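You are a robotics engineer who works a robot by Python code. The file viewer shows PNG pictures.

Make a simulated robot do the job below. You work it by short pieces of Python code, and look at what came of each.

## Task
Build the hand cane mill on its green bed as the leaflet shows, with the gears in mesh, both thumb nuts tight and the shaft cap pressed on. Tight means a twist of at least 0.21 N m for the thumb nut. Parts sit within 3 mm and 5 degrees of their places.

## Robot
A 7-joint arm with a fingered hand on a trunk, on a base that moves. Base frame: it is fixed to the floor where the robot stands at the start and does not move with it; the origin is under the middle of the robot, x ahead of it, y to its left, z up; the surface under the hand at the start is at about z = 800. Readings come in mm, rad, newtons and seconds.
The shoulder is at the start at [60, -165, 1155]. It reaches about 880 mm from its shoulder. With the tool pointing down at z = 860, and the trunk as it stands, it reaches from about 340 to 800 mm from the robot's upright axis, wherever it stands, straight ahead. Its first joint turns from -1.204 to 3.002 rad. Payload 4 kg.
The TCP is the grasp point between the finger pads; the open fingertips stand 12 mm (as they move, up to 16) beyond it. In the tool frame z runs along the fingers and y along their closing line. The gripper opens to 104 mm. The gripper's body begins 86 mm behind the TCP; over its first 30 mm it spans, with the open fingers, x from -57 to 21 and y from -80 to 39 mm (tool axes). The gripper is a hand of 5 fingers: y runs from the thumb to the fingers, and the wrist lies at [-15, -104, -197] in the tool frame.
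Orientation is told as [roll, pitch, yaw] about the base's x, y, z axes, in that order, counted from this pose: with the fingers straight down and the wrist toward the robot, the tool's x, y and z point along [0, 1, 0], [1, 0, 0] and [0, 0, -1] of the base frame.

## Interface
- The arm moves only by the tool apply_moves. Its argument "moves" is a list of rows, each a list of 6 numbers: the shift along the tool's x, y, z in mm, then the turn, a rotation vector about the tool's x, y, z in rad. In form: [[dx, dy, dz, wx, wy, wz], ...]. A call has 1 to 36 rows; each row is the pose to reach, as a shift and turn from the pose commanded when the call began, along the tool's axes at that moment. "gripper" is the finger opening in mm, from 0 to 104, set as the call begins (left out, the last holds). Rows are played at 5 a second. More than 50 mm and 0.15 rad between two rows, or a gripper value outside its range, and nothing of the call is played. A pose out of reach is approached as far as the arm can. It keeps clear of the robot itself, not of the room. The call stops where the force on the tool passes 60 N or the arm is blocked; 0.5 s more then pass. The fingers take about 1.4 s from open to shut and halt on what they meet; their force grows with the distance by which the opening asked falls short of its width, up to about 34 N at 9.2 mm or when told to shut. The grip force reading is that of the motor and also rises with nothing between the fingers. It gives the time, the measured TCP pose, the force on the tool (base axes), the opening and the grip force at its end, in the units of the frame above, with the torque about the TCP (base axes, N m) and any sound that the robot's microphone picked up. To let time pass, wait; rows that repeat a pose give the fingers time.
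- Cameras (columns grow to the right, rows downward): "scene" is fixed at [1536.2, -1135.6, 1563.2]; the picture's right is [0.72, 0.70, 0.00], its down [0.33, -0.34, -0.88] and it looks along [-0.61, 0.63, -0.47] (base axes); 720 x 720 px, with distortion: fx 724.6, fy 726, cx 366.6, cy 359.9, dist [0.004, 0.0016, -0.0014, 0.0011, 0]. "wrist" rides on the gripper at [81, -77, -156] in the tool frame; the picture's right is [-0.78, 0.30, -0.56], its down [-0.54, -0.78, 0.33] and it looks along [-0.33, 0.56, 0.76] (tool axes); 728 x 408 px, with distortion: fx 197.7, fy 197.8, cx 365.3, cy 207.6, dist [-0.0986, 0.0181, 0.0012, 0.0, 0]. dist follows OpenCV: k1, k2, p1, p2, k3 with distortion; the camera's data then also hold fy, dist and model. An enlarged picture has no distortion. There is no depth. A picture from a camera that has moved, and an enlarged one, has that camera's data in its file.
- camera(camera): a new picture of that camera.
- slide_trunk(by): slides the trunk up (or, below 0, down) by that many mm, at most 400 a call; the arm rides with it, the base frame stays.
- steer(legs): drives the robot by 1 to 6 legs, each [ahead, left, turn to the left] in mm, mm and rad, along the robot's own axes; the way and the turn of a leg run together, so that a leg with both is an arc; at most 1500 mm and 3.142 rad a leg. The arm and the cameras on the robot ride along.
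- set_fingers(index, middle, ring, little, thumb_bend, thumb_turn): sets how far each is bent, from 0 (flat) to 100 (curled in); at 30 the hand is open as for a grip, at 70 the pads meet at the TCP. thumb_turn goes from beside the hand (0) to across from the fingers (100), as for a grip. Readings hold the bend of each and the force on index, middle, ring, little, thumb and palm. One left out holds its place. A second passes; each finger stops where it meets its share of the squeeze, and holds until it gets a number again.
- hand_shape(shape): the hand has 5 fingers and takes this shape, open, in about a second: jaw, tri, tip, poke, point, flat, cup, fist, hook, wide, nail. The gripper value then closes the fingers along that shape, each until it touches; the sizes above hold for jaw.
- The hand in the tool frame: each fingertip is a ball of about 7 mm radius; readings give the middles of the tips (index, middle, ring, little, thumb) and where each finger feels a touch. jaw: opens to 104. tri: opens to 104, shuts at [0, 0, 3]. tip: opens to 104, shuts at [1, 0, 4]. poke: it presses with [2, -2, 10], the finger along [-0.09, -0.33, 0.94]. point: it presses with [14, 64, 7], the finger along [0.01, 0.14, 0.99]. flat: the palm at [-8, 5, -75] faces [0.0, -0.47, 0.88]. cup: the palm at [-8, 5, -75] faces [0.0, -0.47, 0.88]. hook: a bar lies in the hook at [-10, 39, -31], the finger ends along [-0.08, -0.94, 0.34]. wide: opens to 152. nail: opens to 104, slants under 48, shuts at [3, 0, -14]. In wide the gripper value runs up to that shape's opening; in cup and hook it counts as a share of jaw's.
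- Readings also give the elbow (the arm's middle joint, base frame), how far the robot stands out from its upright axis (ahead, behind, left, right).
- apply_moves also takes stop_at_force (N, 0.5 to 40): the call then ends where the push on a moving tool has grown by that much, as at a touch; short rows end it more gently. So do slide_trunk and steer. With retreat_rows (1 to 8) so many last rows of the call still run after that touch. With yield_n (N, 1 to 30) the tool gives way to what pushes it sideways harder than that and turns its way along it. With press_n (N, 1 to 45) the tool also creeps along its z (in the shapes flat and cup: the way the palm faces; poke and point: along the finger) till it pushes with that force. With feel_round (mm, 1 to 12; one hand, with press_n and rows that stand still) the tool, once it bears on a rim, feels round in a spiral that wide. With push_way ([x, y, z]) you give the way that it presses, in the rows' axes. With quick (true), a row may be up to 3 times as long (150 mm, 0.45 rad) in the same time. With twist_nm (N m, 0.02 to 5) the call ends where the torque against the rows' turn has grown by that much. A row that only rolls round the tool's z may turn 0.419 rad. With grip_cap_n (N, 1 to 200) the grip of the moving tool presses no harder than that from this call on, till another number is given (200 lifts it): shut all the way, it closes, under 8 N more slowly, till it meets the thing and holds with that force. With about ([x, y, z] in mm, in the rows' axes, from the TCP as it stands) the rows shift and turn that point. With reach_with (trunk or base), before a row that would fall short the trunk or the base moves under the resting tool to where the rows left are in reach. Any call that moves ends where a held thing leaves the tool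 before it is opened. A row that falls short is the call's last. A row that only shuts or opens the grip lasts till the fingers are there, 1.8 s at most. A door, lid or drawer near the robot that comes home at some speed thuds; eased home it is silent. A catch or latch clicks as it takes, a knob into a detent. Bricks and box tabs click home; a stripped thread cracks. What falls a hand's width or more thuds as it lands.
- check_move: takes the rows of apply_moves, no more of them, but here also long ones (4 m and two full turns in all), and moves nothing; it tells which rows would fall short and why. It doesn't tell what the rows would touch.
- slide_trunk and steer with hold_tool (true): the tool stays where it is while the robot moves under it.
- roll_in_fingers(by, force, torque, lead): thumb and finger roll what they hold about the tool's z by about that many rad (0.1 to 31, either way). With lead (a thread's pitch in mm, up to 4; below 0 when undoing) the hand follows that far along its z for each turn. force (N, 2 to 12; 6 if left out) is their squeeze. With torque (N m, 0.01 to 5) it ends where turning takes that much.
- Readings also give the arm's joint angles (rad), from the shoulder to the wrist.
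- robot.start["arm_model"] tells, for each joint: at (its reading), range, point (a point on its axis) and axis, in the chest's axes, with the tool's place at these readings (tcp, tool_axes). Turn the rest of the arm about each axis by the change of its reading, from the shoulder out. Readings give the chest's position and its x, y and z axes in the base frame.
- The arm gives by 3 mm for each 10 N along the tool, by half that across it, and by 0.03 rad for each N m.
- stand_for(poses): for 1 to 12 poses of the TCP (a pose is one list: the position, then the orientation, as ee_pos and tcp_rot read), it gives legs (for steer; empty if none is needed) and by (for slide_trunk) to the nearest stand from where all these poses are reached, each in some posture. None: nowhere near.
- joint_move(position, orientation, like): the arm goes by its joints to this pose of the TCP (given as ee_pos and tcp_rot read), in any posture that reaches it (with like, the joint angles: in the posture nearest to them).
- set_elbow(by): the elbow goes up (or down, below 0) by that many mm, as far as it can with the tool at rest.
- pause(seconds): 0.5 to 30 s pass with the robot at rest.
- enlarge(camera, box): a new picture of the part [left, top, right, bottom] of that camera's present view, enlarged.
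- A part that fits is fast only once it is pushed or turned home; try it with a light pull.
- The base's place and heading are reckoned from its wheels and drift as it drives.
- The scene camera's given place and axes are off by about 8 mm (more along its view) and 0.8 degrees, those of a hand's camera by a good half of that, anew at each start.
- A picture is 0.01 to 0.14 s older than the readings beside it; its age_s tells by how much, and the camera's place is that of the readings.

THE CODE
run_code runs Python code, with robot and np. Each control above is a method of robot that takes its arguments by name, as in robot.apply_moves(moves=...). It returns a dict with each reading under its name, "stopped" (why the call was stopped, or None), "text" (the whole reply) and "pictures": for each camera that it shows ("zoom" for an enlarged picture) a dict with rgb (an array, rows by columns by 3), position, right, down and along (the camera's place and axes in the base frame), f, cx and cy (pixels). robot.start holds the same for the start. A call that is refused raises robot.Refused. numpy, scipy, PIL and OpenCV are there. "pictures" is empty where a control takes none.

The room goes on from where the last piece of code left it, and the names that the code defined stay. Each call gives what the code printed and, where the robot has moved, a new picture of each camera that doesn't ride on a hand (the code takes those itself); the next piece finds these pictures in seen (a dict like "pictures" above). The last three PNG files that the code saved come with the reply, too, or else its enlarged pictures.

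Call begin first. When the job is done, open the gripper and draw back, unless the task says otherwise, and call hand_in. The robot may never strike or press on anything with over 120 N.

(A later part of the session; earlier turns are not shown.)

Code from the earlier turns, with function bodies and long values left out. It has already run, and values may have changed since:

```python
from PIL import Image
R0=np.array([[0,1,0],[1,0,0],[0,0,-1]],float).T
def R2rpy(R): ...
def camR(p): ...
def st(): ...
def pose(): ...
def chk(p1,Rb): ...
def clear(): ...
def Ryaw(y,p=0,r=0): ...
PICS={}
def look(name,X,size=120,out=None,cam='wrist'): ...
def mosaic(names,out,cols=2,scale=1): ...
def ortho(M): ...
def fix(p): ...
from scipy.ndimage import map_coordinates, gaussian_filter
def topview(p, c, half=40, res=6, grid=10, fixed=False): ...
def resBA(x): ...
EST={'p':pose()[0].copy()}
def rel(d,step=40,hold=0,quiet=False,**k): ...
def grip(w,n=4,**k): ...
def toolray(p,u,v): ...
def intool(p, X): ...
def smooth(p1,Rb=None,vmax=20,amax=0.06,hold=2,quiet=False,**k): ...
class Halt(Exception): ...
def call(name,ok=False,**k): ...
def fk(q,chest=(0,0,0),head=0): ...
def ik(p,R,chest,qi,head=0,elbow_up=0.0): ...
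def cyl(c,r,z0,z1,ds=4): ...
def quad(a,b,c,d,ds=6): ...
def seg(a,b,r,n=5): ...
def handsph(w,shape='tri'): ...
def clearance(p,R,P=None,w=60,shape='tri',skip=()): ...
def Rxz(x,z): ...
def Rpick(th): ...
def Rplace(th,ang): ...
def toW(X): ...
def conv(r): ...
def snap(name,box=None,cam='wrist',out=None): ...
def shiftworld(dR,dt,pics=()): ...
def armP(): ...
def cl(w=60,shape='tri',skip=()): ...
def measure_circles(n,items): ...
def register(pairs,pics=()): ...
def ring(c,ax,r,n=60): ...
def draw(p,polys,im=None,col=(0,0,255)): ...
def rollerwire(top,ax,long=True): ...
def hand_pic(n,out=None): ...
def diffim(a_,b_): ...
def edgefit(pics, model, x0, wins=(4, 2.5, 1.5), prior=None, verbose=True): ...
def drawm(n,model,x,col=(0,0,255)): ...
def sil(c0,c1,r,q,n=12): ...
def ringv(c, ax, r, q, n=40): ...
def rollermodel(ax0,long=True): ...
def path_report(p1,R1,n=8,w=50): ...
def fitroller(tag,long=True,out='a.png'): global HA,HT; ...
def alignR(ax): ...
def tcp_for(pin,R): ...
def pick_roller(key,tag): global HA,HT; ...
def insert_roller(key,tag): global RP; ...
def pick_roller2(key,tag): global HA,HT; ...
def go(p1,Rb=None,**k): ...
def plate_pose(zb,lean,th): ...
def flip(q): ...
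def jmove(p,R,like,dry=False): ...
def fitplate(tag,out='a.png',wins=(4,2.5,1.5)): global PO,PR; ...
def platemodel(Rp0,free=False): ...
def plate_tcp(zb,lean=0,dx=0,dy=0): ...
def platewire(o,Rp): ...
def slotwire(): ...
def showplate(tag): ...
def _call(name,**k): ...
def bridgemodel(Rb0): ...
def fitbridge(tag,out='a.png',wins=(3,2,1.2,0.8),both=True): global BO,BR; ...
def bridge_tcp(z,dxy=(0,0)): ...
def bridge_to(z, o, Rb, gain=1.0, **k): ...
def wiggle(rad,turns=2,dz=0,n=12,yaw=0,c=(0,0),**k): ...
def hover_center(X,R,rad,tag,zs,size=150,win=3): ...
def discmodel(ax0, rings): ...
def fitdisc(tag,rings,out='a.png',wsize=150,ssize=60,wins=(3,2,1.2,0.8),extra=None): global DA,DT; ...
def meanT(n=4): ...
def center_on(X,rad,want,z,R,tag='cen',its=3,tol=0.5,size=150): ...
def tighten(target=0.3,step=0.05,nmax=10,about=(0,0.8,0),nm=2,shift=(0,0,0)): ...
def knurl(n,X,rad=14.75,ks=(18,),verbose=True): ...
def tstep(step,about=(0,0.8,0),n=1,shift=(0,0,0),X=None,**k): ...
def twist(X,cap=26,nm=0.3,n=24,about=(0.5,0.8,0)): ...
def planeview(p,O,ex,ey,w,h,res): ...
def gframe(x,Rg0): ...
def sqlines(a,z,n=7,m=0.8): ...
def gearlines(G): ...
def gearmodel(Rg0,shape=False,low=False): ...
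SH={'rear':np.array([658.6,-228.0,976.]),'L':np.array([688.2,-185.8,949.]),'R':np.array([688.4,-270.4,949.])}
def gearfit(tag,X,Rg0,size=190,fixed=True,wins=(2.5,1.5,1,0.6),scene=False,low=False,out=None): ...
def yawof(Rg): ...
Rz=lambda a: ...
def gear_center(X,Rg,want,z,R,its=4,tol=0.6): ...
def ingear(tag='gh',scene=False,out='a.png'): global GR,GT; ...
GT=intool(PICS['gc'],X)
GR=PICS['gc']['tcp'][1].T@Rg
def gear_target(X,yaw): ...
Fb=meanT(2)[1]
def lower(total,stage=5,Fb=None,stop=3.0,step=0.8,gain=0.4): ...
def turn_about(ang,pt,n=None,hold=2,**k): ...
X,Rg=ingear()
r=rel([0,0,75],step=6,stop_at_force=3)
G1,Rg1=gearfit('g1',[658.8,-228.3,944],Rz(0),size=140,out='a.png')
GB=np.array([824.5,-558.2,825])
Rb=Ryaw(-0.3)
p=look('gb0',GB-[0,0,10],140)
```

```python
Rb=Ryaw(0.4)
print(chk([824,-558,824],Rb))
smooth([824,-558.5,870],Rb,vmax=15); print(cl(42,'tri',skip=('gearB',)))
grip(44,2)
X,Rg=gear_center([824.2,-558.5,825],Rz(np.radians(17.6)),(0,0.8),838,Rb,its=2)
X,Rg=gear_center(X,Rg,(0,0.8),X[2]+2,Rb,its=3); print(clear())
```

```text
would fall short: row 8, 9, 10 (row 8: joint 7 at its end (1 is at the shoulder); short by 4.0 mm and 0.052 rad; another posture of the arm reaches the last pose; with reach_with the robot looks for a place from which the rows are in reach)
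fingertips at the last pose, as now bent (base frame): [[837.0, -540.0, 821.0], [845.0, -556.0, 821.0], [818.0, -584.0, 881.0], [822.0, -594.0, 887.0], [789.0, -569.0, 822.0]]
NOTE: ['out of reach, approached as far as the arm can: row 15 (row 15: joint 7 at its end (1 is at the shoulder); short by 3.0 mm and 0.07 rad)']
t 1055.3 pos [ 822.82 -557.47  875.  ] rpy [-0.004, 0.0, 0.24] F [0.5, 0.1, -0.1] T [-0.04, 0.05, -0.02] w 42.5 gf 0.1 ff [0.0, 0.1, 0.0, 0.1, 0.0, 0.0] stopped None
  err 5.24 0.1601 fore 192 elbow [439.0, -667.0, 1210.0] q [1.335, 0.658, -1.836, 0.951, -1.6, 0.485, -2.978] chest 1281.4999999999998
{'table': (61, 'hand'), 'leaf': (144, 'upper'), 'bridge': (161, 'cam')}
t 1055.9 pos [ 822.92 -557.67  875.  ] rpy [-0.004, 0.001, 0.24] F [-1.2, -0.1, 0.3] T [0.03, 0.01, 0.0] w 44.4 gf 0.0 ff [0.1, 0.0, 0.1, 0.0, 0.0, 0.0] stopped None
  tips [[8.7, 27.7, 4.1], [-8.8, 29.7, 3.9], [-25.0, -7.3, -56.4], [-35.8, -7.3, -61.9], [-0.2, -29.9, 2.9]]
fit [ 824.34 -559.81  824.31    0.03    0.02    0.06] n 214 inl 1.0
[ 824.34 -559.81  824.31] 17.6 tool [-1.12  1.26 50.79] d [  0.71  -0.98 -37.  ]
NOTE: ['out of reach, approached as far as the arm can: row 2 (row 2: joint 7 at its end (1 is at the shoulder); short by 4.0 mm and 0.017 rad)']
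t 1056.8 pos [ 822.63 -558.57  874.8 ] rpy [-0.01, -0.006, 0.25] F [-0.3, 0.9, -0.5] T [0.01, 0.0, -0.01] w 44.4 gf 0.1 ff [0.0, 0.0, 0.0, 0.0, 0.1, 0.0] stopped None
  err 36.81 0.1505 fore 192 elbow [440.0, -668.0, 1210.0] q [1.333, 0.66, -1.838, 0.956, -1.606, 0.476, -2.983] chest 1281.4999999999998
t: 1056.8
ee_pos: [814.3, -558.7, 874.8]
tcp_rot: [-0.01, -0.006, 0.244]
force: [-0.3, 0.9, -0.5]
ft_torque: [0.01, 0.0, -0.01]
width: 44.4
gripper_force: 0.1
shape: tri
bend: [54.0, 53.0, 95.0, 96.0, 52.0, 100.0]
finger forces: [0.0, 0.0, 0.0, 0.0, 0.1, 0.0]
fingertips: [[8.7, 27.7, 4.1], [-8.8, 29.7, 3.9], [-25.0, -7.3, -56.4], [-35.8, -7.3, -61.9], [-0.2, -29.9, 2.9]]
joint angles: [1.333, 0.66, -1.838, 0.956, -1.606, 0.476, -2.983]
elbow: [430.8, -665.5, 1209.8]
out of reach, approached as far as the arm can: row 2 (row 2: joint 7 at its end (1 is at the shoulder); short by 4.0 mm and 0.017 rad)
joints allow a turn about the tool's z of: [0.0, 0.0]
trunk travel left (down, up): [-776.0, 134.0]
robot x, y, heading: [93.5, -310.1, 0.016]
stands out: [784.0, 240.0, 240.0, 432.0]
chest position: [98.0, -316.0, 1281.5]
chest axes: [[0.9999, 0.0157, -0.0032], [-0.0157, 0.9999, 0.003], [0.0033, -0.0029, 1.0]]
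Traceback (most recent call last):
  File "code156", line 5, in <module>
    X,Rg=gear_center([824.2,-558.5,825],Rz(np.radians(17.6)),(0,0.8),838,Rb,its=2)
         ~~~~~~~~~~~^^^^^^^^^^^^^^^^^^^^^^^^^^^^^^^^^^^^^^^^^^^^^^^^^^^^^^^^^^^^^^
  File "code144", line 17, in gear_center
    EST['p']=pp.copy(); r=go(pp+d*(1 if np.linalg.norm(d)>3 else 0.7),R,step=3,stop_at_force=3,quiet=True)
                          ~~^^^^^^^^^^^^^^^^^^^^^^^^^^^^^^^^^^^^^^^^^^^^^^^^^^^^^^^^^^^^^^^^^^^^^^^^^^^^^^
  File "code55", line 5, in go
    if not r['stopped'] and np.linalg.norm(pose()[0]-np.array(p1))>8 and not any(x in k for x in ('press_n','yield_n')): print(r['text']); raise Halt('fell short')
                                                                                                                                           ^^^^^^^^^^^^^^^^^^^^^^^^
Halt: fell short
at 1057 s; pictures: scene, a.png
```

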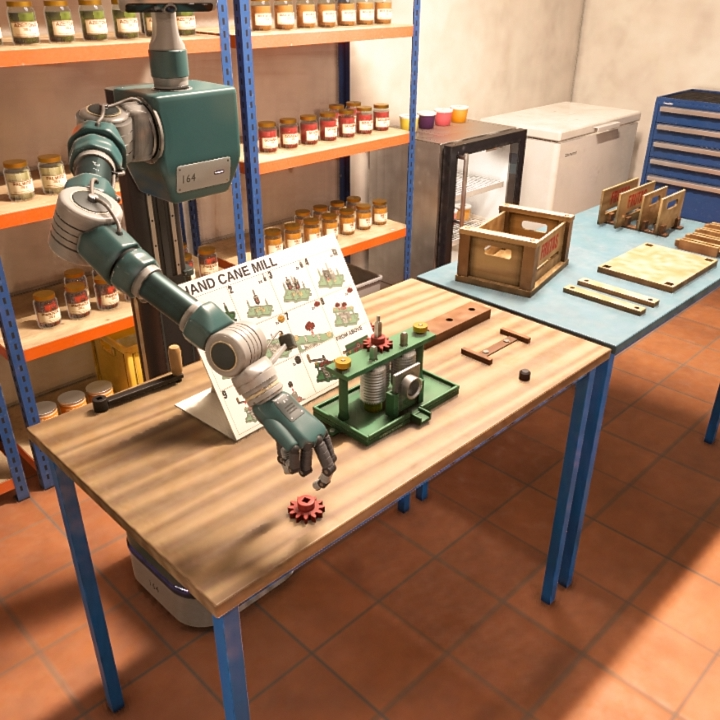

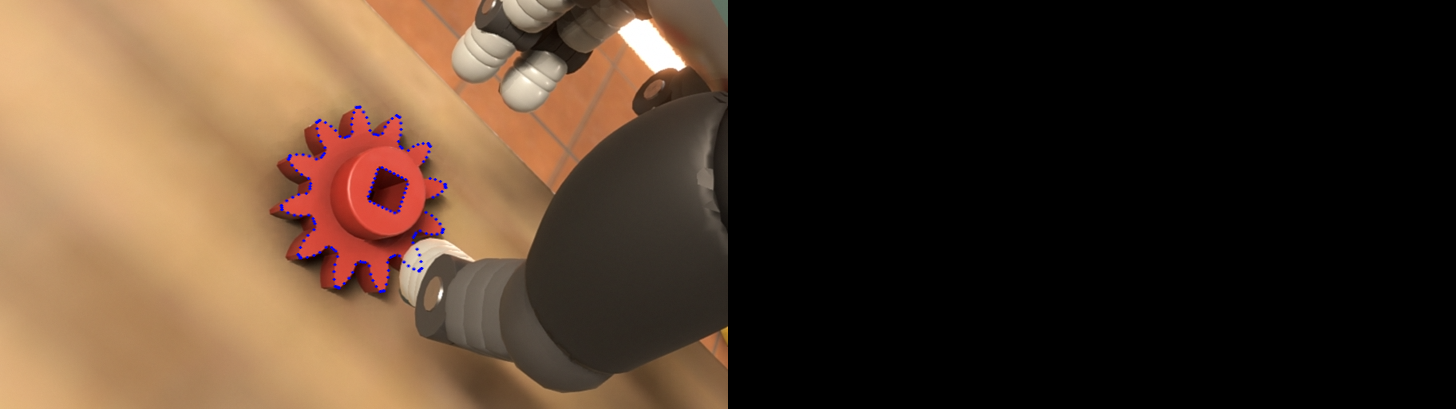

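```python
EST['p']=pose()[0].copy()
Rb=Ryaw(-0.7)
print(chk([824,-559,824],Rb))
smooth([824.3,-559,872],Rb,vmax=15); print(cl(42,'tri',skip=('gearB',)))
X,Rg=gear_center([824.2,-559.5,824.5],Rz(np.radians(17.6)),(0,0.8),838,Rb,its=2)
X,Rg=gear_center(X,Rg,(0,0.8),X[2]+2,Rb,its=3); print(clear())
```

```text
every row is in reach
fingertips at the last pose, as now bent (base frame): [[843.0, -569.0, 819.0], [832.0, -583.0, 819.0], [795.0, -572.0, 879.0], [787.0, -580.0, 885.0], [793.0, -538.0, 820.0]]
t 1062.3 pos [ 823.71 -556.36  870.8 ] rpy [0.005, 0.005, -0.701] F [1.0, -0.3, -0.2] T [-0.02, -0.03, 0.08] w 44.5 gf 0.0 ff [0.0, 0.1, 0.1, 0.0, 0.0, 0.0] stopped None
  err 2.96 0.0071 fore 174 elbow [469.0, -616.0, 1215.0] q [1.37, 0.487, -1.932, 0.946, -2.187, 0.965, -1.562] chest 1282.3999999999999
{'table': (56, 'hand'), 'leaf': (122, 'upper'), 'bridge': (156, 'cam')}
fit [ 823.73 -558.59  824.49    0.02    0.     -0.02] n 213 inl 0.98
[ 823.73 -558.59  824.49] 17.6 tool [-1.38  1.85 46.58] d [ -0.09  -1.73 -32.8 ]
fit [ 824.28 -558.97  823.72    0.02   -0.     -0.01] n 207 inl 0.97
[ 824.28 -558.97  823.72] 17.6 tool [ 0.26 -0.06 14.12] d [-0.49  0.76  0.3 ]
fit [ 824.28 -559.    823.7     0.02    0.02    0.04] n 207 inl 0.97
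[ 824.28 -559.    823.7 ] 17.6 tool [ 0.24 -0.04 14.14] d [ -0.49   0.72 -11.98]
fit [ 824.24 -559.01  824.43   -0.01    0.02   -0.07] n 203 inl 0.99
[ 824.24 -559.01  824.43] 17.6 tool [0.71 1.14 1.67] d [ 0.72  0.32 -0.78]
fit [ 824.04 -558.27  824.47   -0.01    0.02    0.1 ] n 205 inl 0.97
[ 824.04 -558.27  824.47] 17.6 tool [-0.47  0.57  1.77] d [-0.48 -0.21 -0.88]
{'elbow': [470.0, -594.0, 1182.0], 'wrist': [735.0, -502.0, 1024.0], 'fore': 143, 'upper': 147, 'q': [1.281, 0.419, -1.937, 0.801, -2.203, 0.881, -1.562], 'chestz': np.float64(1282.3999999999999)}
at 1068 s; pictures: scene, a.png
```

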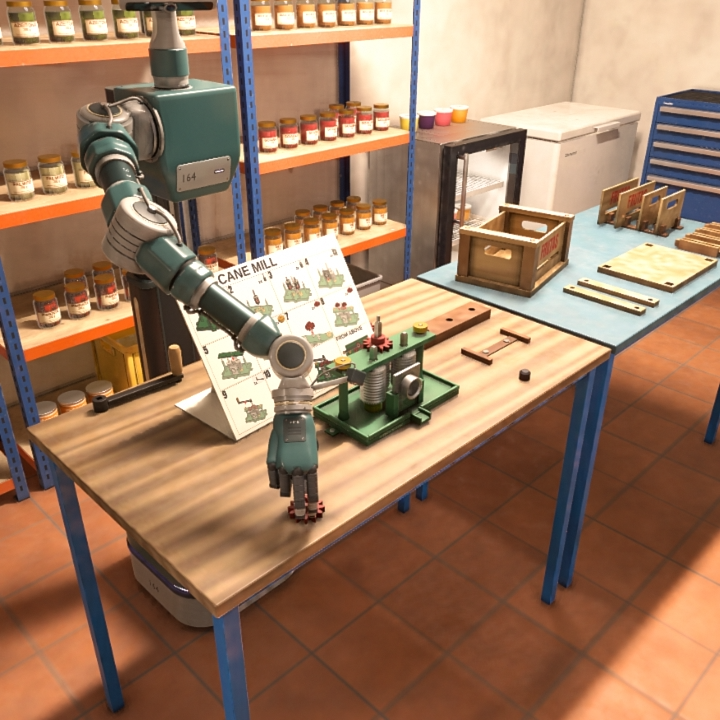

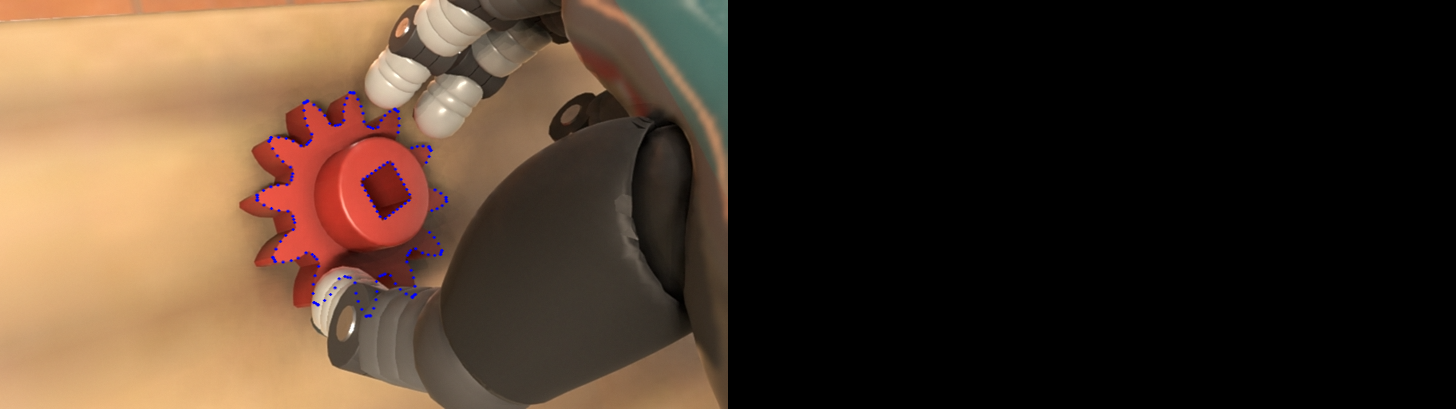

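```python
def gear_pick(X,Rg):
    global GT,GR
    grip(37,3)
    for i in range(3):
        X,Rg=gearfit('gc',X,Rg); t=intool(PICS['gc'],X); print(t,st()['finger forces'])
        if t[2]<-1.0 or max(st()['finger forces'])>0.5: break
        r=rel(pose()[1]@np.array([t[0]*0.5,(t[1]-0.8)*0.5,max(0.8,(t[2]+1.6)*0.9)]),step=0.5,hold=2,stop_at_force=2.2,quiet=True)
    grip(0,8,grip_cap_n=15); print(st()['touch'])
    X,Rg=gearfit('gc',X,Rg); GT=intool(PICS['gc'],X); GR=PICS['gc']['tcp'][1].T@Rg; print(GT)
    rel([0,0,25],step=4,hold=2); print(meanT(2))
    X,Rg=ingear(); print(st()['fingertips'],st()['finger forces'])
    return X,Rg
X,Rg=gear_pick(X,Rg)
```

```text
t 1068.9 pos [ 824.42 -557.26  826.6 ] rpy [0.003, 0.0, -0.7] F [1.0, 0.6, 0.3] T [0.01, -0.01, -0.02] w 37.9 gf 0.0 ff [0.0, 0.0, 0.0, 0.0, 0.0, 0.0] stopped None
  tips [[8.1, 26.4, 4.0], [-9.9, 24.4, 2.6], [-25.2, -6.7, -55.7], [-35.9, -8.7, -62.3], [-0.3, -26.9, 3.2]]
fit [ 825.08 -555.48  824.46    0.01    0.03    0.75] n 137 inl 0.81
[ 2.28 -0.34  1.79] [0.0, 0.0, 0.0, 0.0, 0.0, 0.0]
fit [ 825.06 -556.13  824.45   -0.      0.03   -4.5 ] n 156 inl 0.78
[ 2.21  0.67 -0.89] [0.1, 0.1, 0.0, 0.1, 0.0, 0.0]
t 1072.6 pos [ 826.22 -556.65  822.6 ] rpy [-0.006, 0.001, -0.701] F [0.3, -0.9, 1.4] T [-0.05, -0.02, -0.01] w 39.0 gf 0.0 ff [1.1, 0.1, 0.0, 0.1, 0.1, 0.1] stopped stopped in row 5: the force on the tool changed by as much as was asked; the commanded pose now lies on the row's line, as far along as the tool got
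fit [ 825.46 -555.45  824.41    0.      0.01   -1.16] n 151 inl 0.74
[ 0.79 -0.39 -1.47] [1.1, 0.1, 0.0, 0.1, 0.1, 0.1]
t 1075.5 pos [ 826.52 -557.84  822.2 ] rpy [-0.006, 0.001, -0.701] F [-0.6, 0.7, 0.0] T [-0.02, -0.02, 0.0] w 22.4 gf 14.5 ff [7.4, 5.4, 0.1, 0.0, 12.5, 0.1] stopped None
  tips [[8.9, 16.7, 4.1], [-8.6, 21.2, 3.4], [-24.9, -5.3, -64.8], [-37.1, -6.4, -71.1], [0.3, -15.2, 2.3]]
[[7.2, 13.4, 5.2], [-6.8, 17.3, 2.9], None, None, [-0.5, -10.1, 2.5]]
fit [ 824.66 -556.07  824.31    0.02    0.01    2.02] n 135 inl 0.71
[ 0.76 -1.84 -2.33]
t 1077.6 pos [ 825.91 -555.95  847.1 ] rpy [-0.006, 0.002, -0.701] F [0.4, 0.5, -1.2] T [0.02, 0.0, -0.02] w 22.1 gf 15.5 ff [7.1, 5.5, 0.0, 0.1, 12.5, 0.0] stopped None
(array([ 0.03, -0.02,  0.01]), array([ 0.07, -0.14, -1.76]))
fit [ 826.49 -561.63  834.57  -10.57    8.17    0.69] n 162 inl 0.83
gear top [ 826.49 -561.63  834.57] axis [0.051, 0.123, 0.991] yaw 16.1 | tool [-3.41  4.33 12.22] [0.122, -0.043, -0.992]
[[8.9, 16.7, 4.1], [-8.6, 21.2, 3.4], [-25.5, -3.6, -65.1], [-37.1, -6.4, -71.1], [-0.5, -15.5, 3.0]] [7.0, 5.4, 0.1, 0.0, 12.3, 0.0]
at 1079 s; pictures: scene, a.png
```

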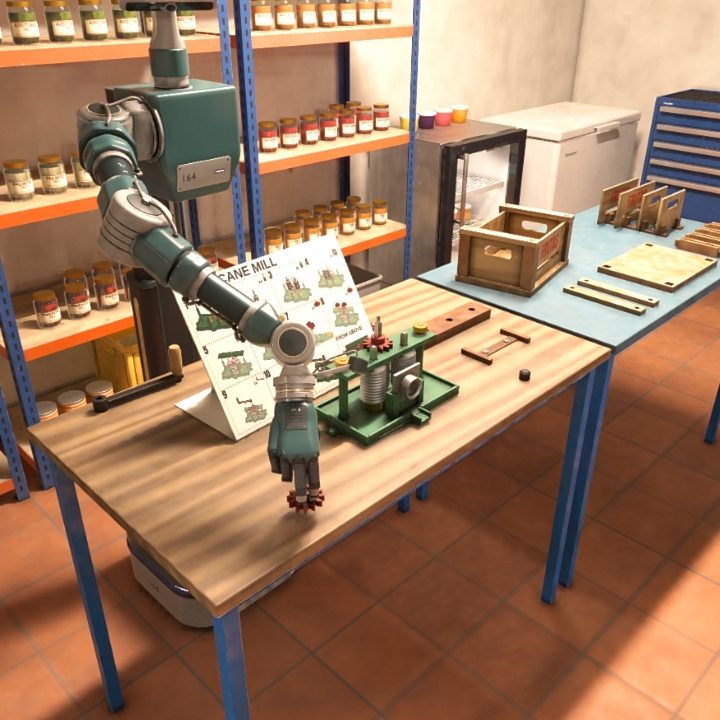

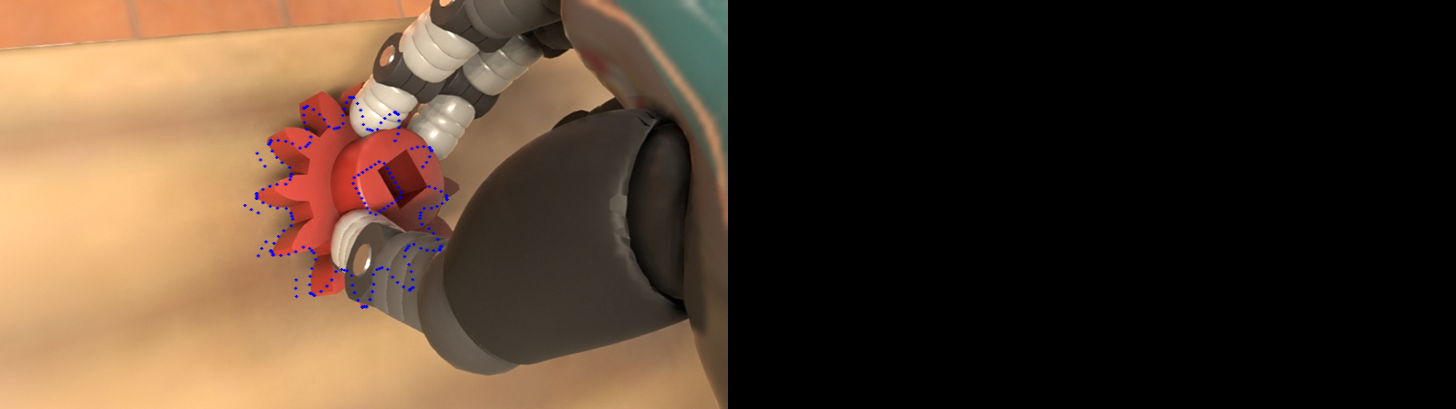

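```python
def gscore(names,m,x,tol=0.3):
    tot=0;n=0
    for nm in names:
        q=fix(PICS[nm]); key=('gm',nm,id(PICS[nm]))
        if key not in GM:
            im=gaussian_filter(q['rgb'].astype(float),(0.9,0.9,0)); GM.clear(); GM[key]=(np.gradient(im,axis=1),np.gradient(im,axis=0))
        gx,gy=GM[key]; M=m(x,q)
        UV=[];NR=[]
        for P,vis in M:
            if not vis.any(): continue
            c=(P-q['position'])@ortho(camR(q)); uv=np.c_[q['cx']+q['f']*c[:,0]/c[:,2],q['cy']+q['f']*c[:,1]/c[:,2]]
            t=np.gradient(uv,axis=0); t/=np.linalg.norm(t,axis=1)[:,None]+1e-9; UV.append(uv[vis]); NR.append(np.c_[-t[:,1],t[:,0]][vis])
        UV=np.vstack(UV);NR=np.vstack(NR); u=np.clip(UV[:,0].round().astype(int),0,gx.shape[1]-1); v=np.clip(UV[:,1].round().astype(int),0,gx.shape[0]-1)
        g=np.linalg.norm(gx[v,u]*NR[:,:1]+gy[v,u]*NR[:,1:],axis=1); tot+=np.sum(np.minimum(g,6)); n+=len(g)
    return tot/n
GM={}
def gearfit(tag,X,Rg0,size=190,fixed=True,wins=(2.5,1.5,1,0.6),scene=False,low=False,out=None,new=True):
    if new: look(tag,np.array(X)-[0,0,10],size)
    names=[tag]; m=gearmodel(Rg0,low=low); pr=[3,3,0.03,0.03,0.03,10] if fixed else [3,3,3,5,5,10]
    best=None
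    for d in [(0,0,0),(2.5,0,0),(-2.5,0,0),(0,2.5,0),(0,-2.5,0),(0,0,10),(0,0,-10),(2.5,2.5,0),(-2.5,-2.5,0),(2.5,-2.5,0),(-2.5,2.5,0)]:
        x=edgefit(names,m,np.r_[np.array(X)+[d[0],d[1],0],0,0,d[2]],wins=(2.5,1.5),prior=[3,3,0.03,0.03,0.03,10],verbose=False)
        x=edgefit(names,m,x,wins=(1.5,1,0.6),prior=pr,verbose=False); s=gscore(names,m,x)
        if best is None or s>best[0]: best=(s,x)
        if s>4.0: break
    x=edgefit(names,m,best[1],wins=(0.8,0.6),prior=pr); print('  score',round(best[0],2))
    Rg=gframe(x,Rg0)
    if out: mosaic([drawm(n,m,x) for n in names],out,cols=1)
    return x[:3],Rg
GT=np.array([0,3,-2.]); GR=pose()[1].T@Rz(np.radians(17.6))
X,Rg=ingear()
```

```text
fit [ 826.66 -560.62  848.1     0.34   -0.65    2.2 ] n 203 inl 0.87
  score 4.98
gear top [ 826.66 -560.62  848.1 ] axis [-0.005, -0.005, 1.0] yaw 18.9 | tool [-2.58  3.77 -1.3 ] [-0.012, -0.003, -1.0]
at 1079 s; pictures: a.png
```

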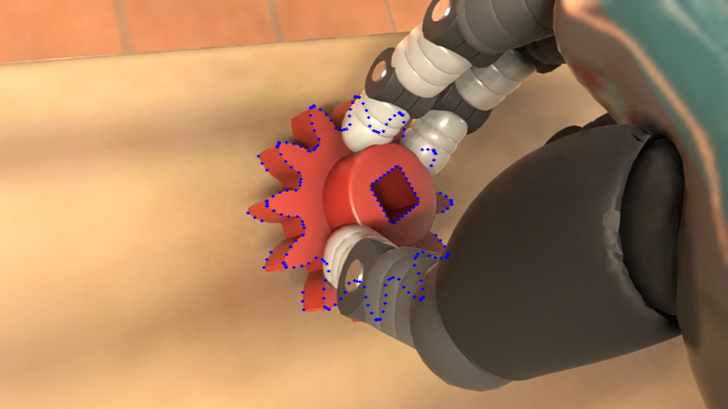

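```python
rel([0,0,-20],step=4,hold=1,quiet=True)
r=rel([0,0,-8],step=0.7,stop_at_force=2.2)
grip(40,4); EST['p']=pose()[0].copy()
rel([0,0,2.5],hold=1,quiet=True)
X,Rg=gear_center([826.5,-560.5,824.5],Rg,(0,0.8),825.5,Rb,its=4)
X,Rg=gear_pick(X,Rg)
```

```text
t 1082.4 pos [ 826.21 -556.55  822.  ] rpy [-0.006, 0.002, -0.701] F [0.5, 0.0, -0.8] T [0.01, -0.01, -0.02] w 21.6 gf 14.8 ff [7.6, 6.2, 0.0, 0.0, 12.8, 0.0] stopped stopped in row 10: the force on the tool changed by as much as was asked; the commanded pose now lies on the row's line, as far along as the tool got
t 1084.4 pos [ 826.51 -556.14  821.8 ] rpy [-0.006, 0.002, -0.701] F [0.4, -0.4, 0.2] T [0.01, 0.0, 0.02] w 40.1 gf 0.0 ff [0.3, 0.1, 0.1, 0.0, 0.0, 0.0] stopped None
  tips [[8.8, 28.3, 3.7], [-8.5, 27.2, 3.5], [-25.5, -6.9, -55.7], [-36.9, -8.2, -62.2], [0.1, -27.7, 2.4]]
fit [ 826.48 -561.29  824.56   -0.      1.12   -4.74] n 194 inl 0.93
  score 5.29
[ 826.48 -561.29  824.56] 16.1 tool [-2.07  3.44  1.06] d [ 0.68 -3.28 -0.2 ]
fit [ 826.08 -561.33  824.43    0.04   -0.05    0.2 ] n 192 inl 0.98
  score 5.42
[ 826.08 -561.33  824.43] 16.3 tool [-0.02  0.39 -0.12] d [-0.33  0.25  1.4 ]
fit [ 826.45 -560.27  824.57   -0.04   -0.01    0.01] n 194 inl 0.95
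  score 5.43
[ 826.45 -560.27  824.57] 16.3 tool [-0.14  0.78  1.2 ] d [-0.11 -0.09 -1.3 ]
fit [ 825.9  -560.35  824.5     0.03   -0.05   -0.31] n 195 inl 0.93
  score 5.4
[ 825.9  -560.35  824.5 ] 16.1 tool [ 0.18  0.23 -0.78] d [-0.32  0.5   2.  ]
t 1089.4 pos [ 825.84 -559.95  823.7 ] rpy [-0.004, -0.004, -0.702] F [-1.2, -0.7, 0.0] T [0.02, 0.03, -0.01] w 37.9 gf 0.1 ff [0.1, 0.0, 0.0, 0.0, 0.1, 0.0] stopped None
  tips [[7.2, 25.3, 3.3], [-9.6, 26.5, 3.0], [-24.5, -7.3, -54.5], [-36.9, -8.2, -62.2], [0.4, -25.6, 3.1]]
fit [ 825.91 -560.45  824.42    0.05   -0.02    0.18] n 191 inl 0.93
  score 5.32
[ 0.24  0.04 -0.48] [0.1, 0.0, 0.0, 0.0, 0.1, 0.0]
fit [ 825.89 -560.45  824.38    0.02   -0.03   -0.13] n 192 inl 0.95
  score 5.4
[ 0.74  0.38 -0.69] [0.1, 0.0, 0.0, 0.0, 0.1, 0.1]
fit [ 826.61 -559.78  824.37    0.02   -0.02    0.  ] n 193 inl 0.95
  score 5.26
[ 0.39  1.4  -1.02] [0.1, 0.1, 0.0, 0.0, 0.0, 0.0]
t 1094.5 pos [ 825.93 -559.05  823.3 ] rpy [-0.004, -0.004, -0.702] F [-0.8, -0.1, 0.2] T [-0.03, -0.02, 0.0] w 21.2 gf 14.5 ff [5.7, 5.2, 0.1, 0.0, 10.9, 0.0] stopped None
  tips [[9.2, 17.1, 4.2], [-8.6, 17.3, 3.5], [-25.5, -3.8, -66.2], [-36.7, -5.3, -69.7], [-0.2, -17.0, 2.7]]
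[[7.0, 13.2, 3.8], [-6.6, 13.4, 2.9], None, None, [0.7, -12.3, 2.8]]
fit [ 826.86 -559.94  824.39    0.     -0.01    0.94] n 187 inl 0.95
  score 5.09
[ 0.41  1.74 -1.22]
t 1096.4 pos [ 826.13 -559.45  847.3 ] rpy [-0.004, -0.004, -0.702] F [0.3, -0.2, -0.8] T [-0.01, 0.04, 0.01] w 20.9 gf 15.1 ff [6.7, 6.5, 0.1, 0.0, 12.3, 0.0] stopped None
(array([0.01, 0.01, 0.01]), array([ 0.08, -0.08, -1.81]))
fit [ 826.85 -560.67  848.32    0.81    1.75    1.39] n 202 inl 0.92
  score 5.08
gear top [ 826.85 -560.67  848.32] axis [0.023, -0.006, 1.0] yaw 17.5 | tool [ 0.87  1.75 -1.04] [0.005, 0.024, -1.0]
[[9.2, 17.1, 4.2], [-8.6, 17.3, 3.5], [-25.5, -3.8, -66.2], [-36.7, -5.3, -69.7], [0.8, -17.0, 2.6]] [6.6, 6.5, 0.0, 0.0, 12.3, 0.0]
at 1097 s; pictures: scene, a.png
```

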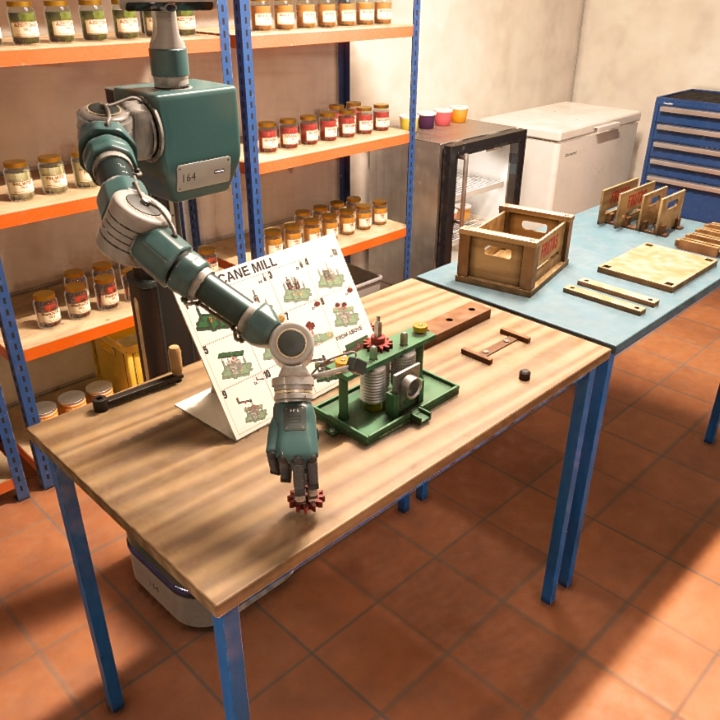

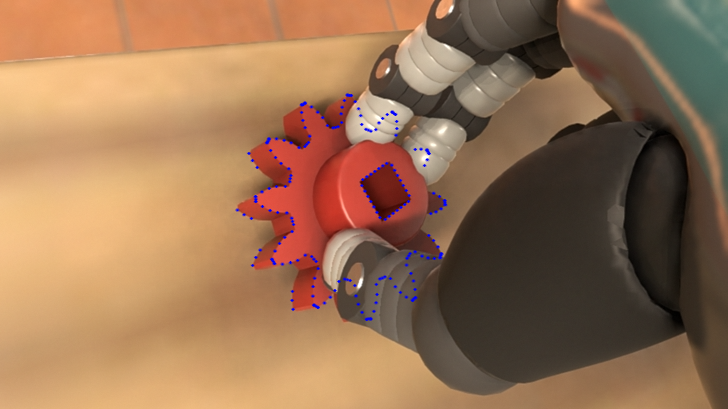

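```python
smooth([800,-520,990],Ryaw(-0.5),vmax=14,quiet=True); print(st()['finger forces'],st()['width'])
pT,RT=gear_target([688.5,-270.5,990],np.radians(90)); print(pT,R2rpy(RT)); print(chk(pT-[0,0,45],RT))
print(clearance(pT-[0,0,46],RT,None,40,'tri',skip=('R','bridge')))
smooth([710,-340,1005],Ryaw(0.3),vmax=14,quiet=True); X,Rg=ingear()
pT,RT=gear_target([688.5,-270.5,990],np.radians(90))
smooth(pT,RT,vmax=10)
X,Rg=ingear()
look('b',[680,-260,960],90,cam='scene',out='b.png');
```

```text
[7.4, 6.6, 0.0, 0.1, 12.5, 0.0] 20.4
[ 687.5  -272.15  988.91] [ 0.01 -0.02  0.56]
every row is in reach
fingertips at the last pose, as now bent (base frame): [[689.0, -255.0, 938.0], [698.0, -270.0, 939.0], [688.0, -296.0, 1008.0], [693.0, -307.0, 1011.0], [664.0, -280.0, 938.0]]
{'rear': (34, 'hand'), 'plate': (34, 'hand'), 'postR': (38, 'hand')}
fit [ 709.66 -339.61 1005.23   -1.13    0.2     0.22] n 199 inl 0.94
  score 5.04
gear top [ 709.66 -339.61 1005.23] axis [0.014, 0.017, 1.0] yaw 75.5 | tool [ 0.74  1.57 -0.64] [0.013, 0.016, -1.0]
t 1109.4 pos [ 685.62 -271.88  988.1 ] rpy [0.009, -0.023, 0.552] F [-0.2, 0.2, -1.6] T [-0.02, -0.02, -0.02] w 20.4 gf 15.4 ff [8.3, 6.2, 0.1, 0.1, 12.7, 0.0] stopped None
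  err 2.3 0.0114 fore 208 elbow [475.0, -621.0, 1283.0] q [1.625, 0.506, -1.908, 1.709, -2.131, 0.78, -2.166] chest 1273.9999999999998
fit [ 685.07 -270.64  989.57    0.12   -0.1    -0.04] n 209 inl 0.93
  score 5.08
gear top [ 685.07 -270.64  989.57] axis [-0.007, -0.001, 1.0] yaw 89.5 | tool [ 0.85  1.53 -0.81] [0.013, 0.016, -1.0]
at 1109 s; pictures: scene, a.png, b.png
```

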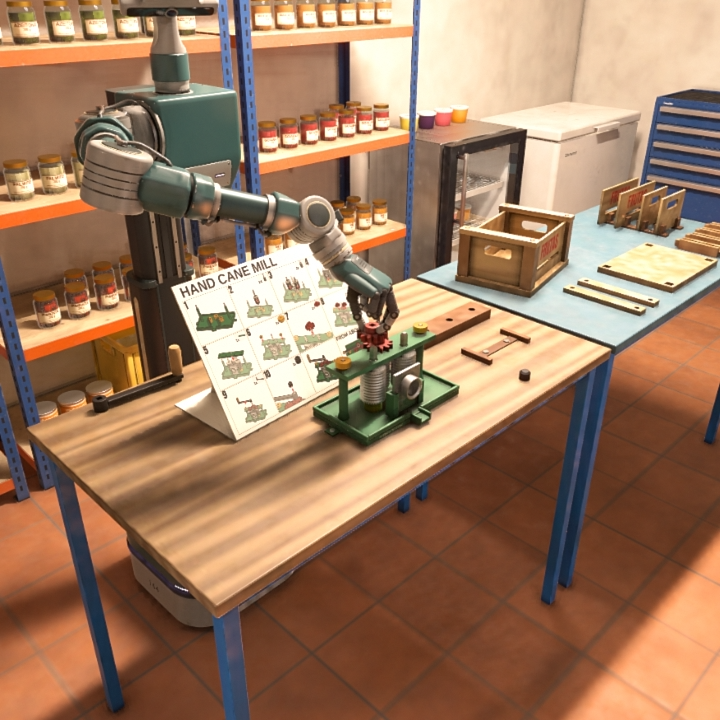

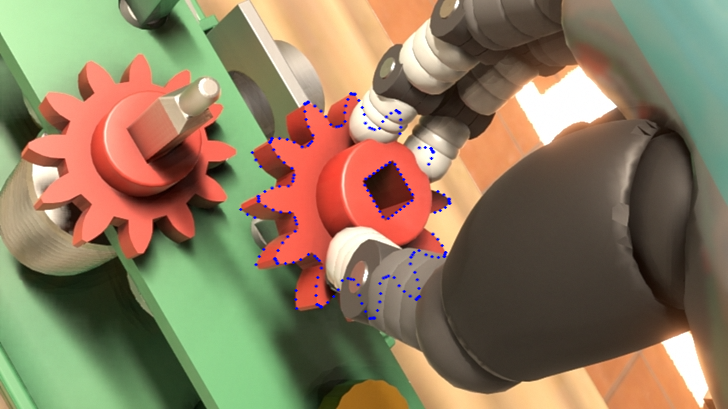

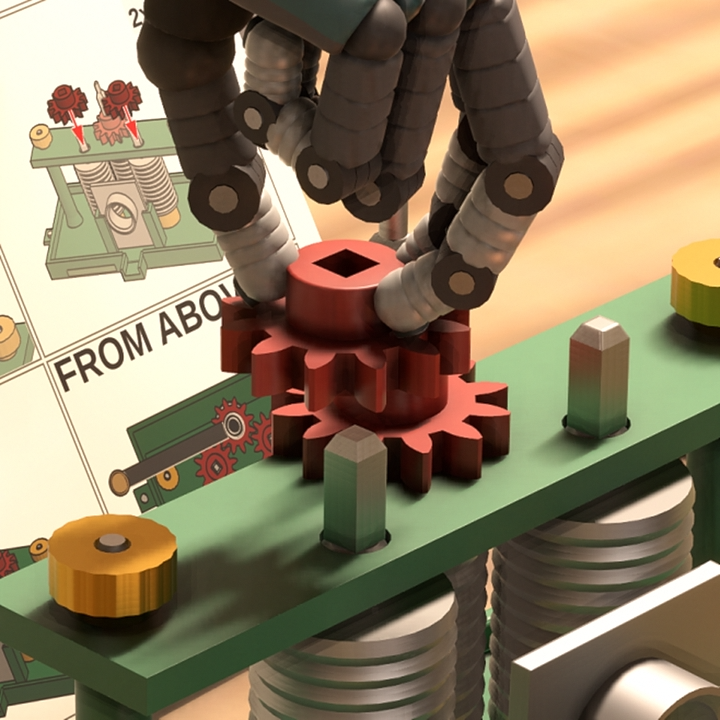

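```python
def g1ref(tag='gh'):
    G,Rg_=gearfit(tag,[659.3,-228.4,944],Rz(TH1),new=False); print('gear1',G,round(np.degrees(yawof(Rg_)),1)); return G,yawof(Rg_)
TH1=np.radians(0.6)
g1ref()
rel([3.0,0.2,-13],step=2,hold=2,stop_at_force=2.5)
X,Rg=ingear(); G,th=g1ref(); print('rel',X-G,'want',SH['R']-SH['rear'])
look('b',[680,-260,955],70,cam='scene'); Image.fromarray(draw(PICS['b'],[np.array([SH['R']+[0,0,-28],SH['R']+[0,0,30]])])).save('b.png')
```

```text
fit [ 658.54 -227.41  943.13   -0.03    0.02    0.14] n 218 inl 0.96
  score 5.72
gear1 [ 658.54 -227.41  943.13] 0.7
t 1111.6 pos [ 690.02 -272.55  975.3 ] rpy [0.009, -0.023, 0.554] F [-0.6, -0.5, -2.6] T [0.02, -0.03, -0.01] w 20.4 gf 15.3 ff [8.3, 6.1, 0.0, 0.0, 12.7, 0.0] stopped None
fit [ 690.02 -271.64  976.97    0.25    0.27   -0.09] n 205 inl 0.95
  score 5.07
gear top [ 690.02 -271.64  976.97] axis [-0.006, 0.002, 1.0] yaw 89.5 | tool [ 0.86  1.52 -0.91] [0.014, 0.018, -1.0]
fit [ 659.82 -228.11  943.95   -0.04    0.05    0.32] n 215 inl 0.97
  score 5.69
gear1 [ 659.82 -228.11  943.95] 0.8
rel [ 30.2  -43.53  33.02] want [ 29.8 -42.4 -27. ]
at 1112 s; pictures: scene, a.png, b.png
```

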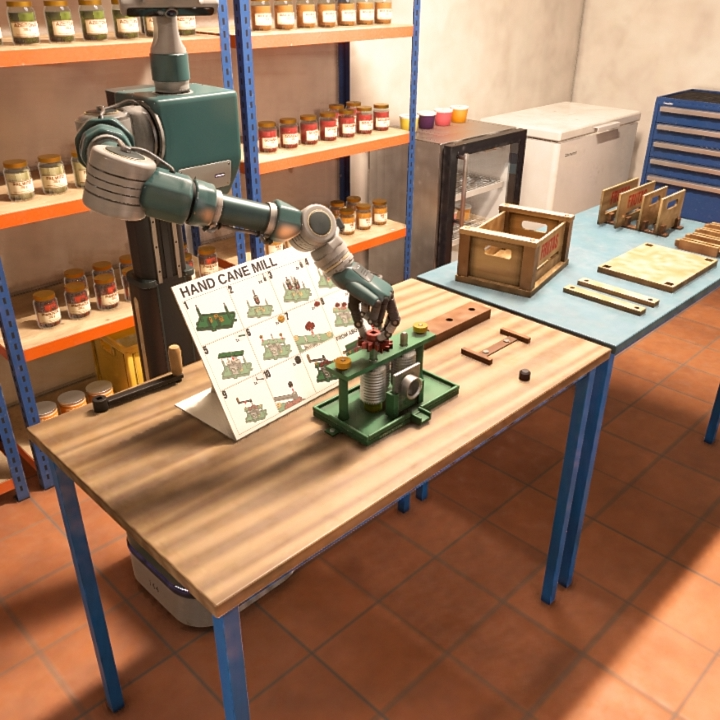

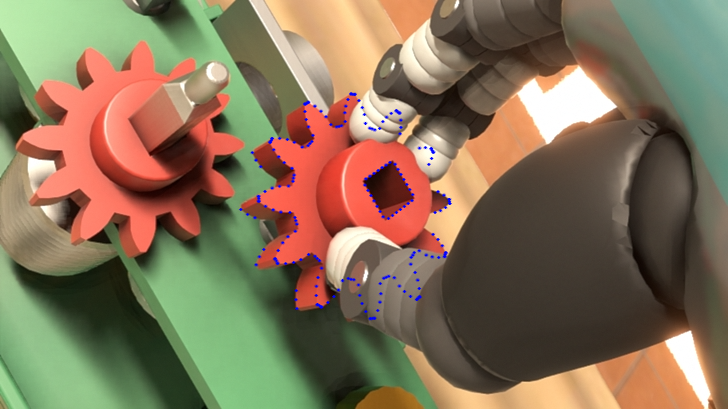

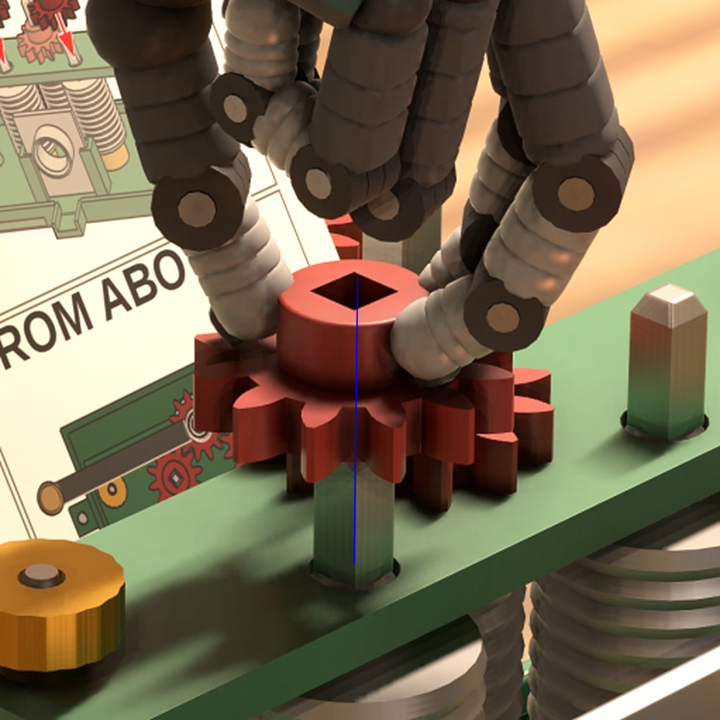

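```python
Fb=meanT(2)[1]; print(Fb)
rel([-0.4,0.7,0],hold=1,quiet=True)
lower(18,4.5,Fb,step=0.7,stop=3.5,gain=0.3)
X,Rg=ingear(); G,th=g1ref(); print('rel',X-G)
def meshang(G,X,th):
    phi=np.arctan2(X[1]-G[1],X[0]-G[0]); return np.degrees(np.pi/12+2*phi-th)
a=meshang(G,X,th); cur=np.degrees(yawof(Rg)); print('mesh error',(a-cur+15)%30-15)
```

```text
[ 0.26 -0.08 -1.83]
[ 688.92 -272.96  971.4 ] [-0.18  0.26  0.07] Tz 0.02 False
[ 689.41 -271.16  966.8 ] [-0.01  0.13  0.34] Tz -0.02 False
[ 688.51 -271.66  962.5 ] [-0.32 -0.73  0.05] Tz 0.02 False
[ 688.91 -270.76  957.1 ] [-0.32 -1.51  0.64] Tz -0.01 False
fit [ 688.52 -270.92  958.02   -0.59   -0.86    1.21] n 207 inl 0.93
  score 5.17
gear top [ 688.52 -270.92  958.02] axis [-0.013, -0.007, 1.0] yaw 90.2 | tool [ 0.55  1.43 -0.9 ] [0.011, 0.009, -1.0]
fit [ 659.21 -228.48  942.85   -0.01    0.03    0.18] n 208 inl 0.98
  score 5.71
gear1 [ 659.21 -228.48  942.85] 0.7
rel [ 29.31 -42.44  15.18]
mesh error -6.675115854003195
at 1123 s; pictures: scene, a.png
```

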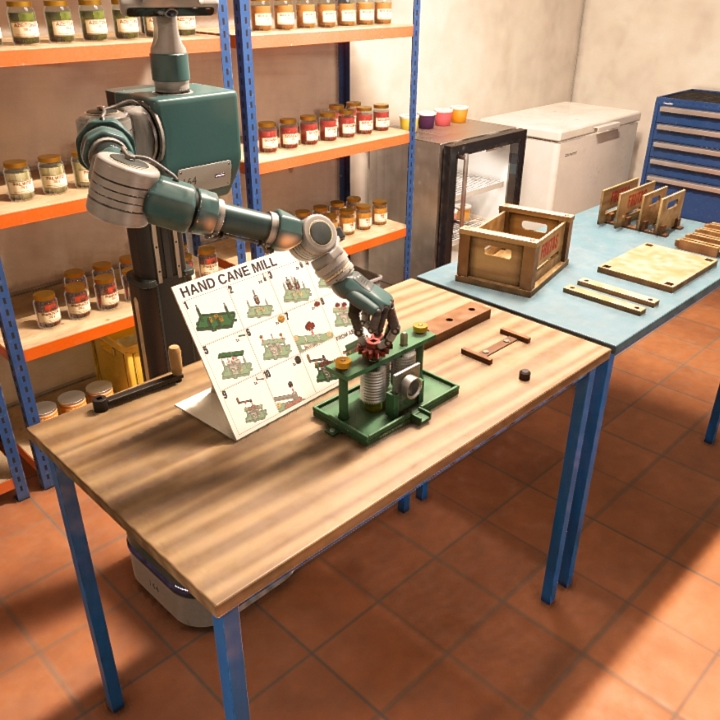

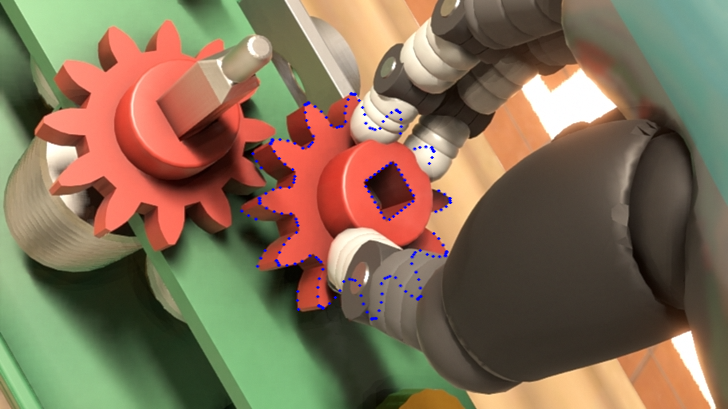

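```python
turn_about(np.radians(-13),GT,twist_nm=0.15)
turn_about(np.radians(5.5),GT,twist_nm=0.15)
for i in range(3):
    X,Rg=ingear(); G,th=g1ref(); e=(meshang(G,X,th)-np.degrees(yawof(Rg))+15)%30-15; print('mesh error',e)
    if abs(e)<1.0: break
    turn_about(np.radians(e),GT,twist_nm=0.15)
```

```text
t 1125.1 pos [ 689.11 -270.96  956.8 ] rpy [0.011, -0.019, 0.332] F [-0.5, -0.6, -2.1] T [0.04, 0.01, 0.07] w 21.3 gf 14.5 ff [8.5, 4.8, 0.1, 0.0, 12.9, 0.0] stopped None
t 1126.1 pos [ 689.62 -272.45  958.  ] rpy [0.005, -0.021, 0.424] F [-2.0, 0.3, -2.7] T [-0.04, -0.02, 0.01] w 21.2 gf 14.9 ff [8.6, 4.6, 0.0, 0.1, 12.7, 0.1] stopped None
fit [ 689.45 -271.06  959.07    1.57   -0.16   -4.63] n 201 inl 0.93
  score 4.8
gear top [ 689.45 -271.06  959.07] axis [0.002, -0.004, 1.0] yaw 80.2 | tool [ 1.12  1.21 -1.15] [0.001, 0.021, -1.0]
fit [ 659.66 -228.53  943.95   -0.05    0.02    0.23] n 211 inl 0.94
  score 5.58
gear1 [ 659.66 -228.53  943.95] 0.7
mesh error 4.123146343083022
t 1127.0 pos [ 689.22 -271.96  957.5 ] rpy [0.007, -0.019, 0.498] F [-0.1, 0.1, -2.2] T [0.03, 0.0, -0.01] w 21.2 gf 14.5 ff [8.2, 5.5, 0.0, 0.1, 12.9, 0.0] stopped None
fit [ 689.19 -271.24  959.3    -0.71   -0.07    0.84] n 203 inl 0.89
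  score 4.91
gear top [ 689.19 -271.24  959.3 ] axis [-0.003, -0.004, 1.0] yaw 84.9 | tool [ 0.99  1.22 -1.23] [0.005, 0.015, -1.0]
fit [ 659.07 -228.46  943.62   -0.06    0.05    0.11] n 209 inl 0.97
  score 5.63
gear1 [ 659.07 -228.46  943.62] 0.7
mesh error -0.23850489475660197
at 1127 s; pictures: scene, a.png
```

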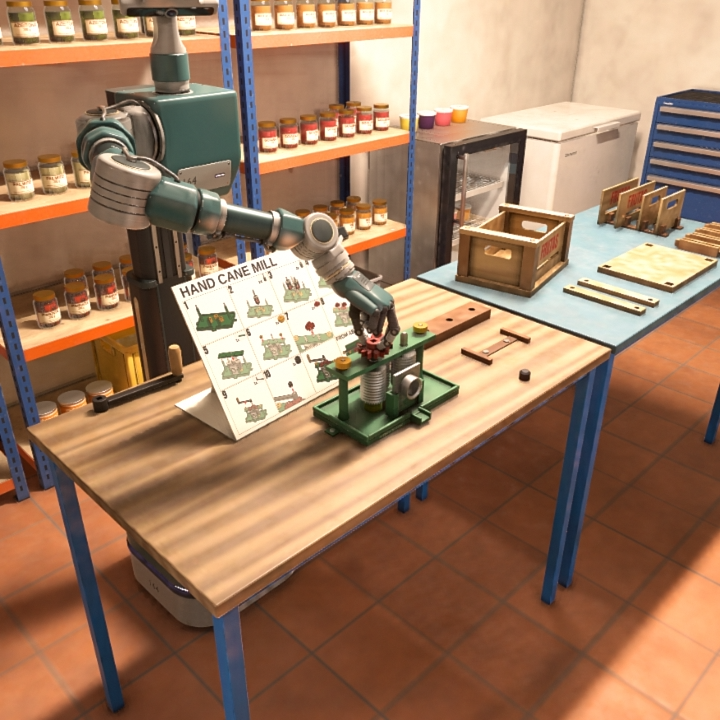

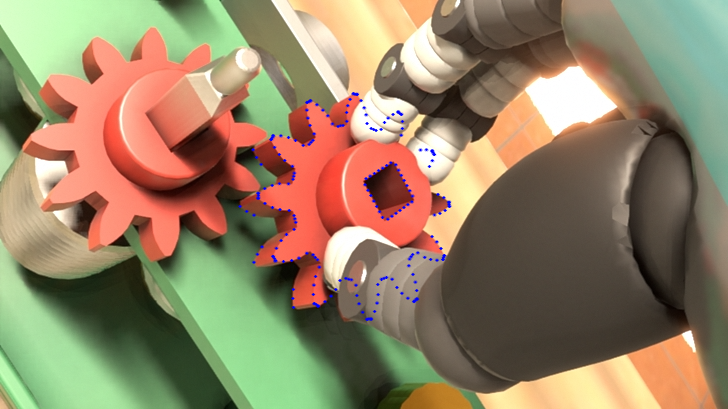

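```python
for i in range(5):
    s=lower(4,4,Fb,step=0.7,stop=3.5,gain=0.25)
    if s or pose()[0][2]<942.5: break
X,Rg=ingear(); G,th=g1ref(); print(X-G)
look('b',[675,-250,935],70,cam='scene',out='b.png');
```

```text
[ 688.91 -271.56  953.7 ] [-0.14  0.26 -0.24] Tz -0.01 False
[ 687.91 -271.57  949.1 ] [ 0.3  -0.73  0.16] Tz -0.01 False
[ 687.41 -271.37  945.8 ] [ 1.08  0.23 -0.08] Tz 0.0 False
[ 688.42 -272.06  943.3 ] [-0.34  0.65  1.98] Tz 0.0 False
t 1137.2 pos [ 690.22 -271.85  943.5 ] rpy [0.007, -0.019, 0.496] F [0.0, 0.9, -0.1] T [0.02, 0.0, -0.03] w 21.3 gf 15.1 ff [8.7, 6.1, 0.0, 0.1, 13.2, 0.0] stopped stopped in row 5: the force on the tool changed by as much as was asked; the commanded pose now lies on the row's line, as far along as the tool got
[ 690.12 -271.85  943.5 ] [-0.38  0.94  1.58] Tz -0.04 True
fit [ 689.73 -270.32  944.08   -0.      1.23    3.04] n 206 inl 0.93
  score 5.07
gear top [ 689.73 -270.32  944.08] axis [-0.002, 0.008, 1.0] yaw 86.5 | tool [ 0.42  1.6  -0.75] [0.015, 0.021, -1.0]
fit [ 659.95 -227.67  944.03   -0.05   -0.     -0.58] n 205 inl 0.97
  score 5.58
gear1 [ 659.95 -227.67  944.03] 0.3
[ 29.78 -42.64   0.05]
at 1138 s; pictures: scene, a.png, b.png
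```

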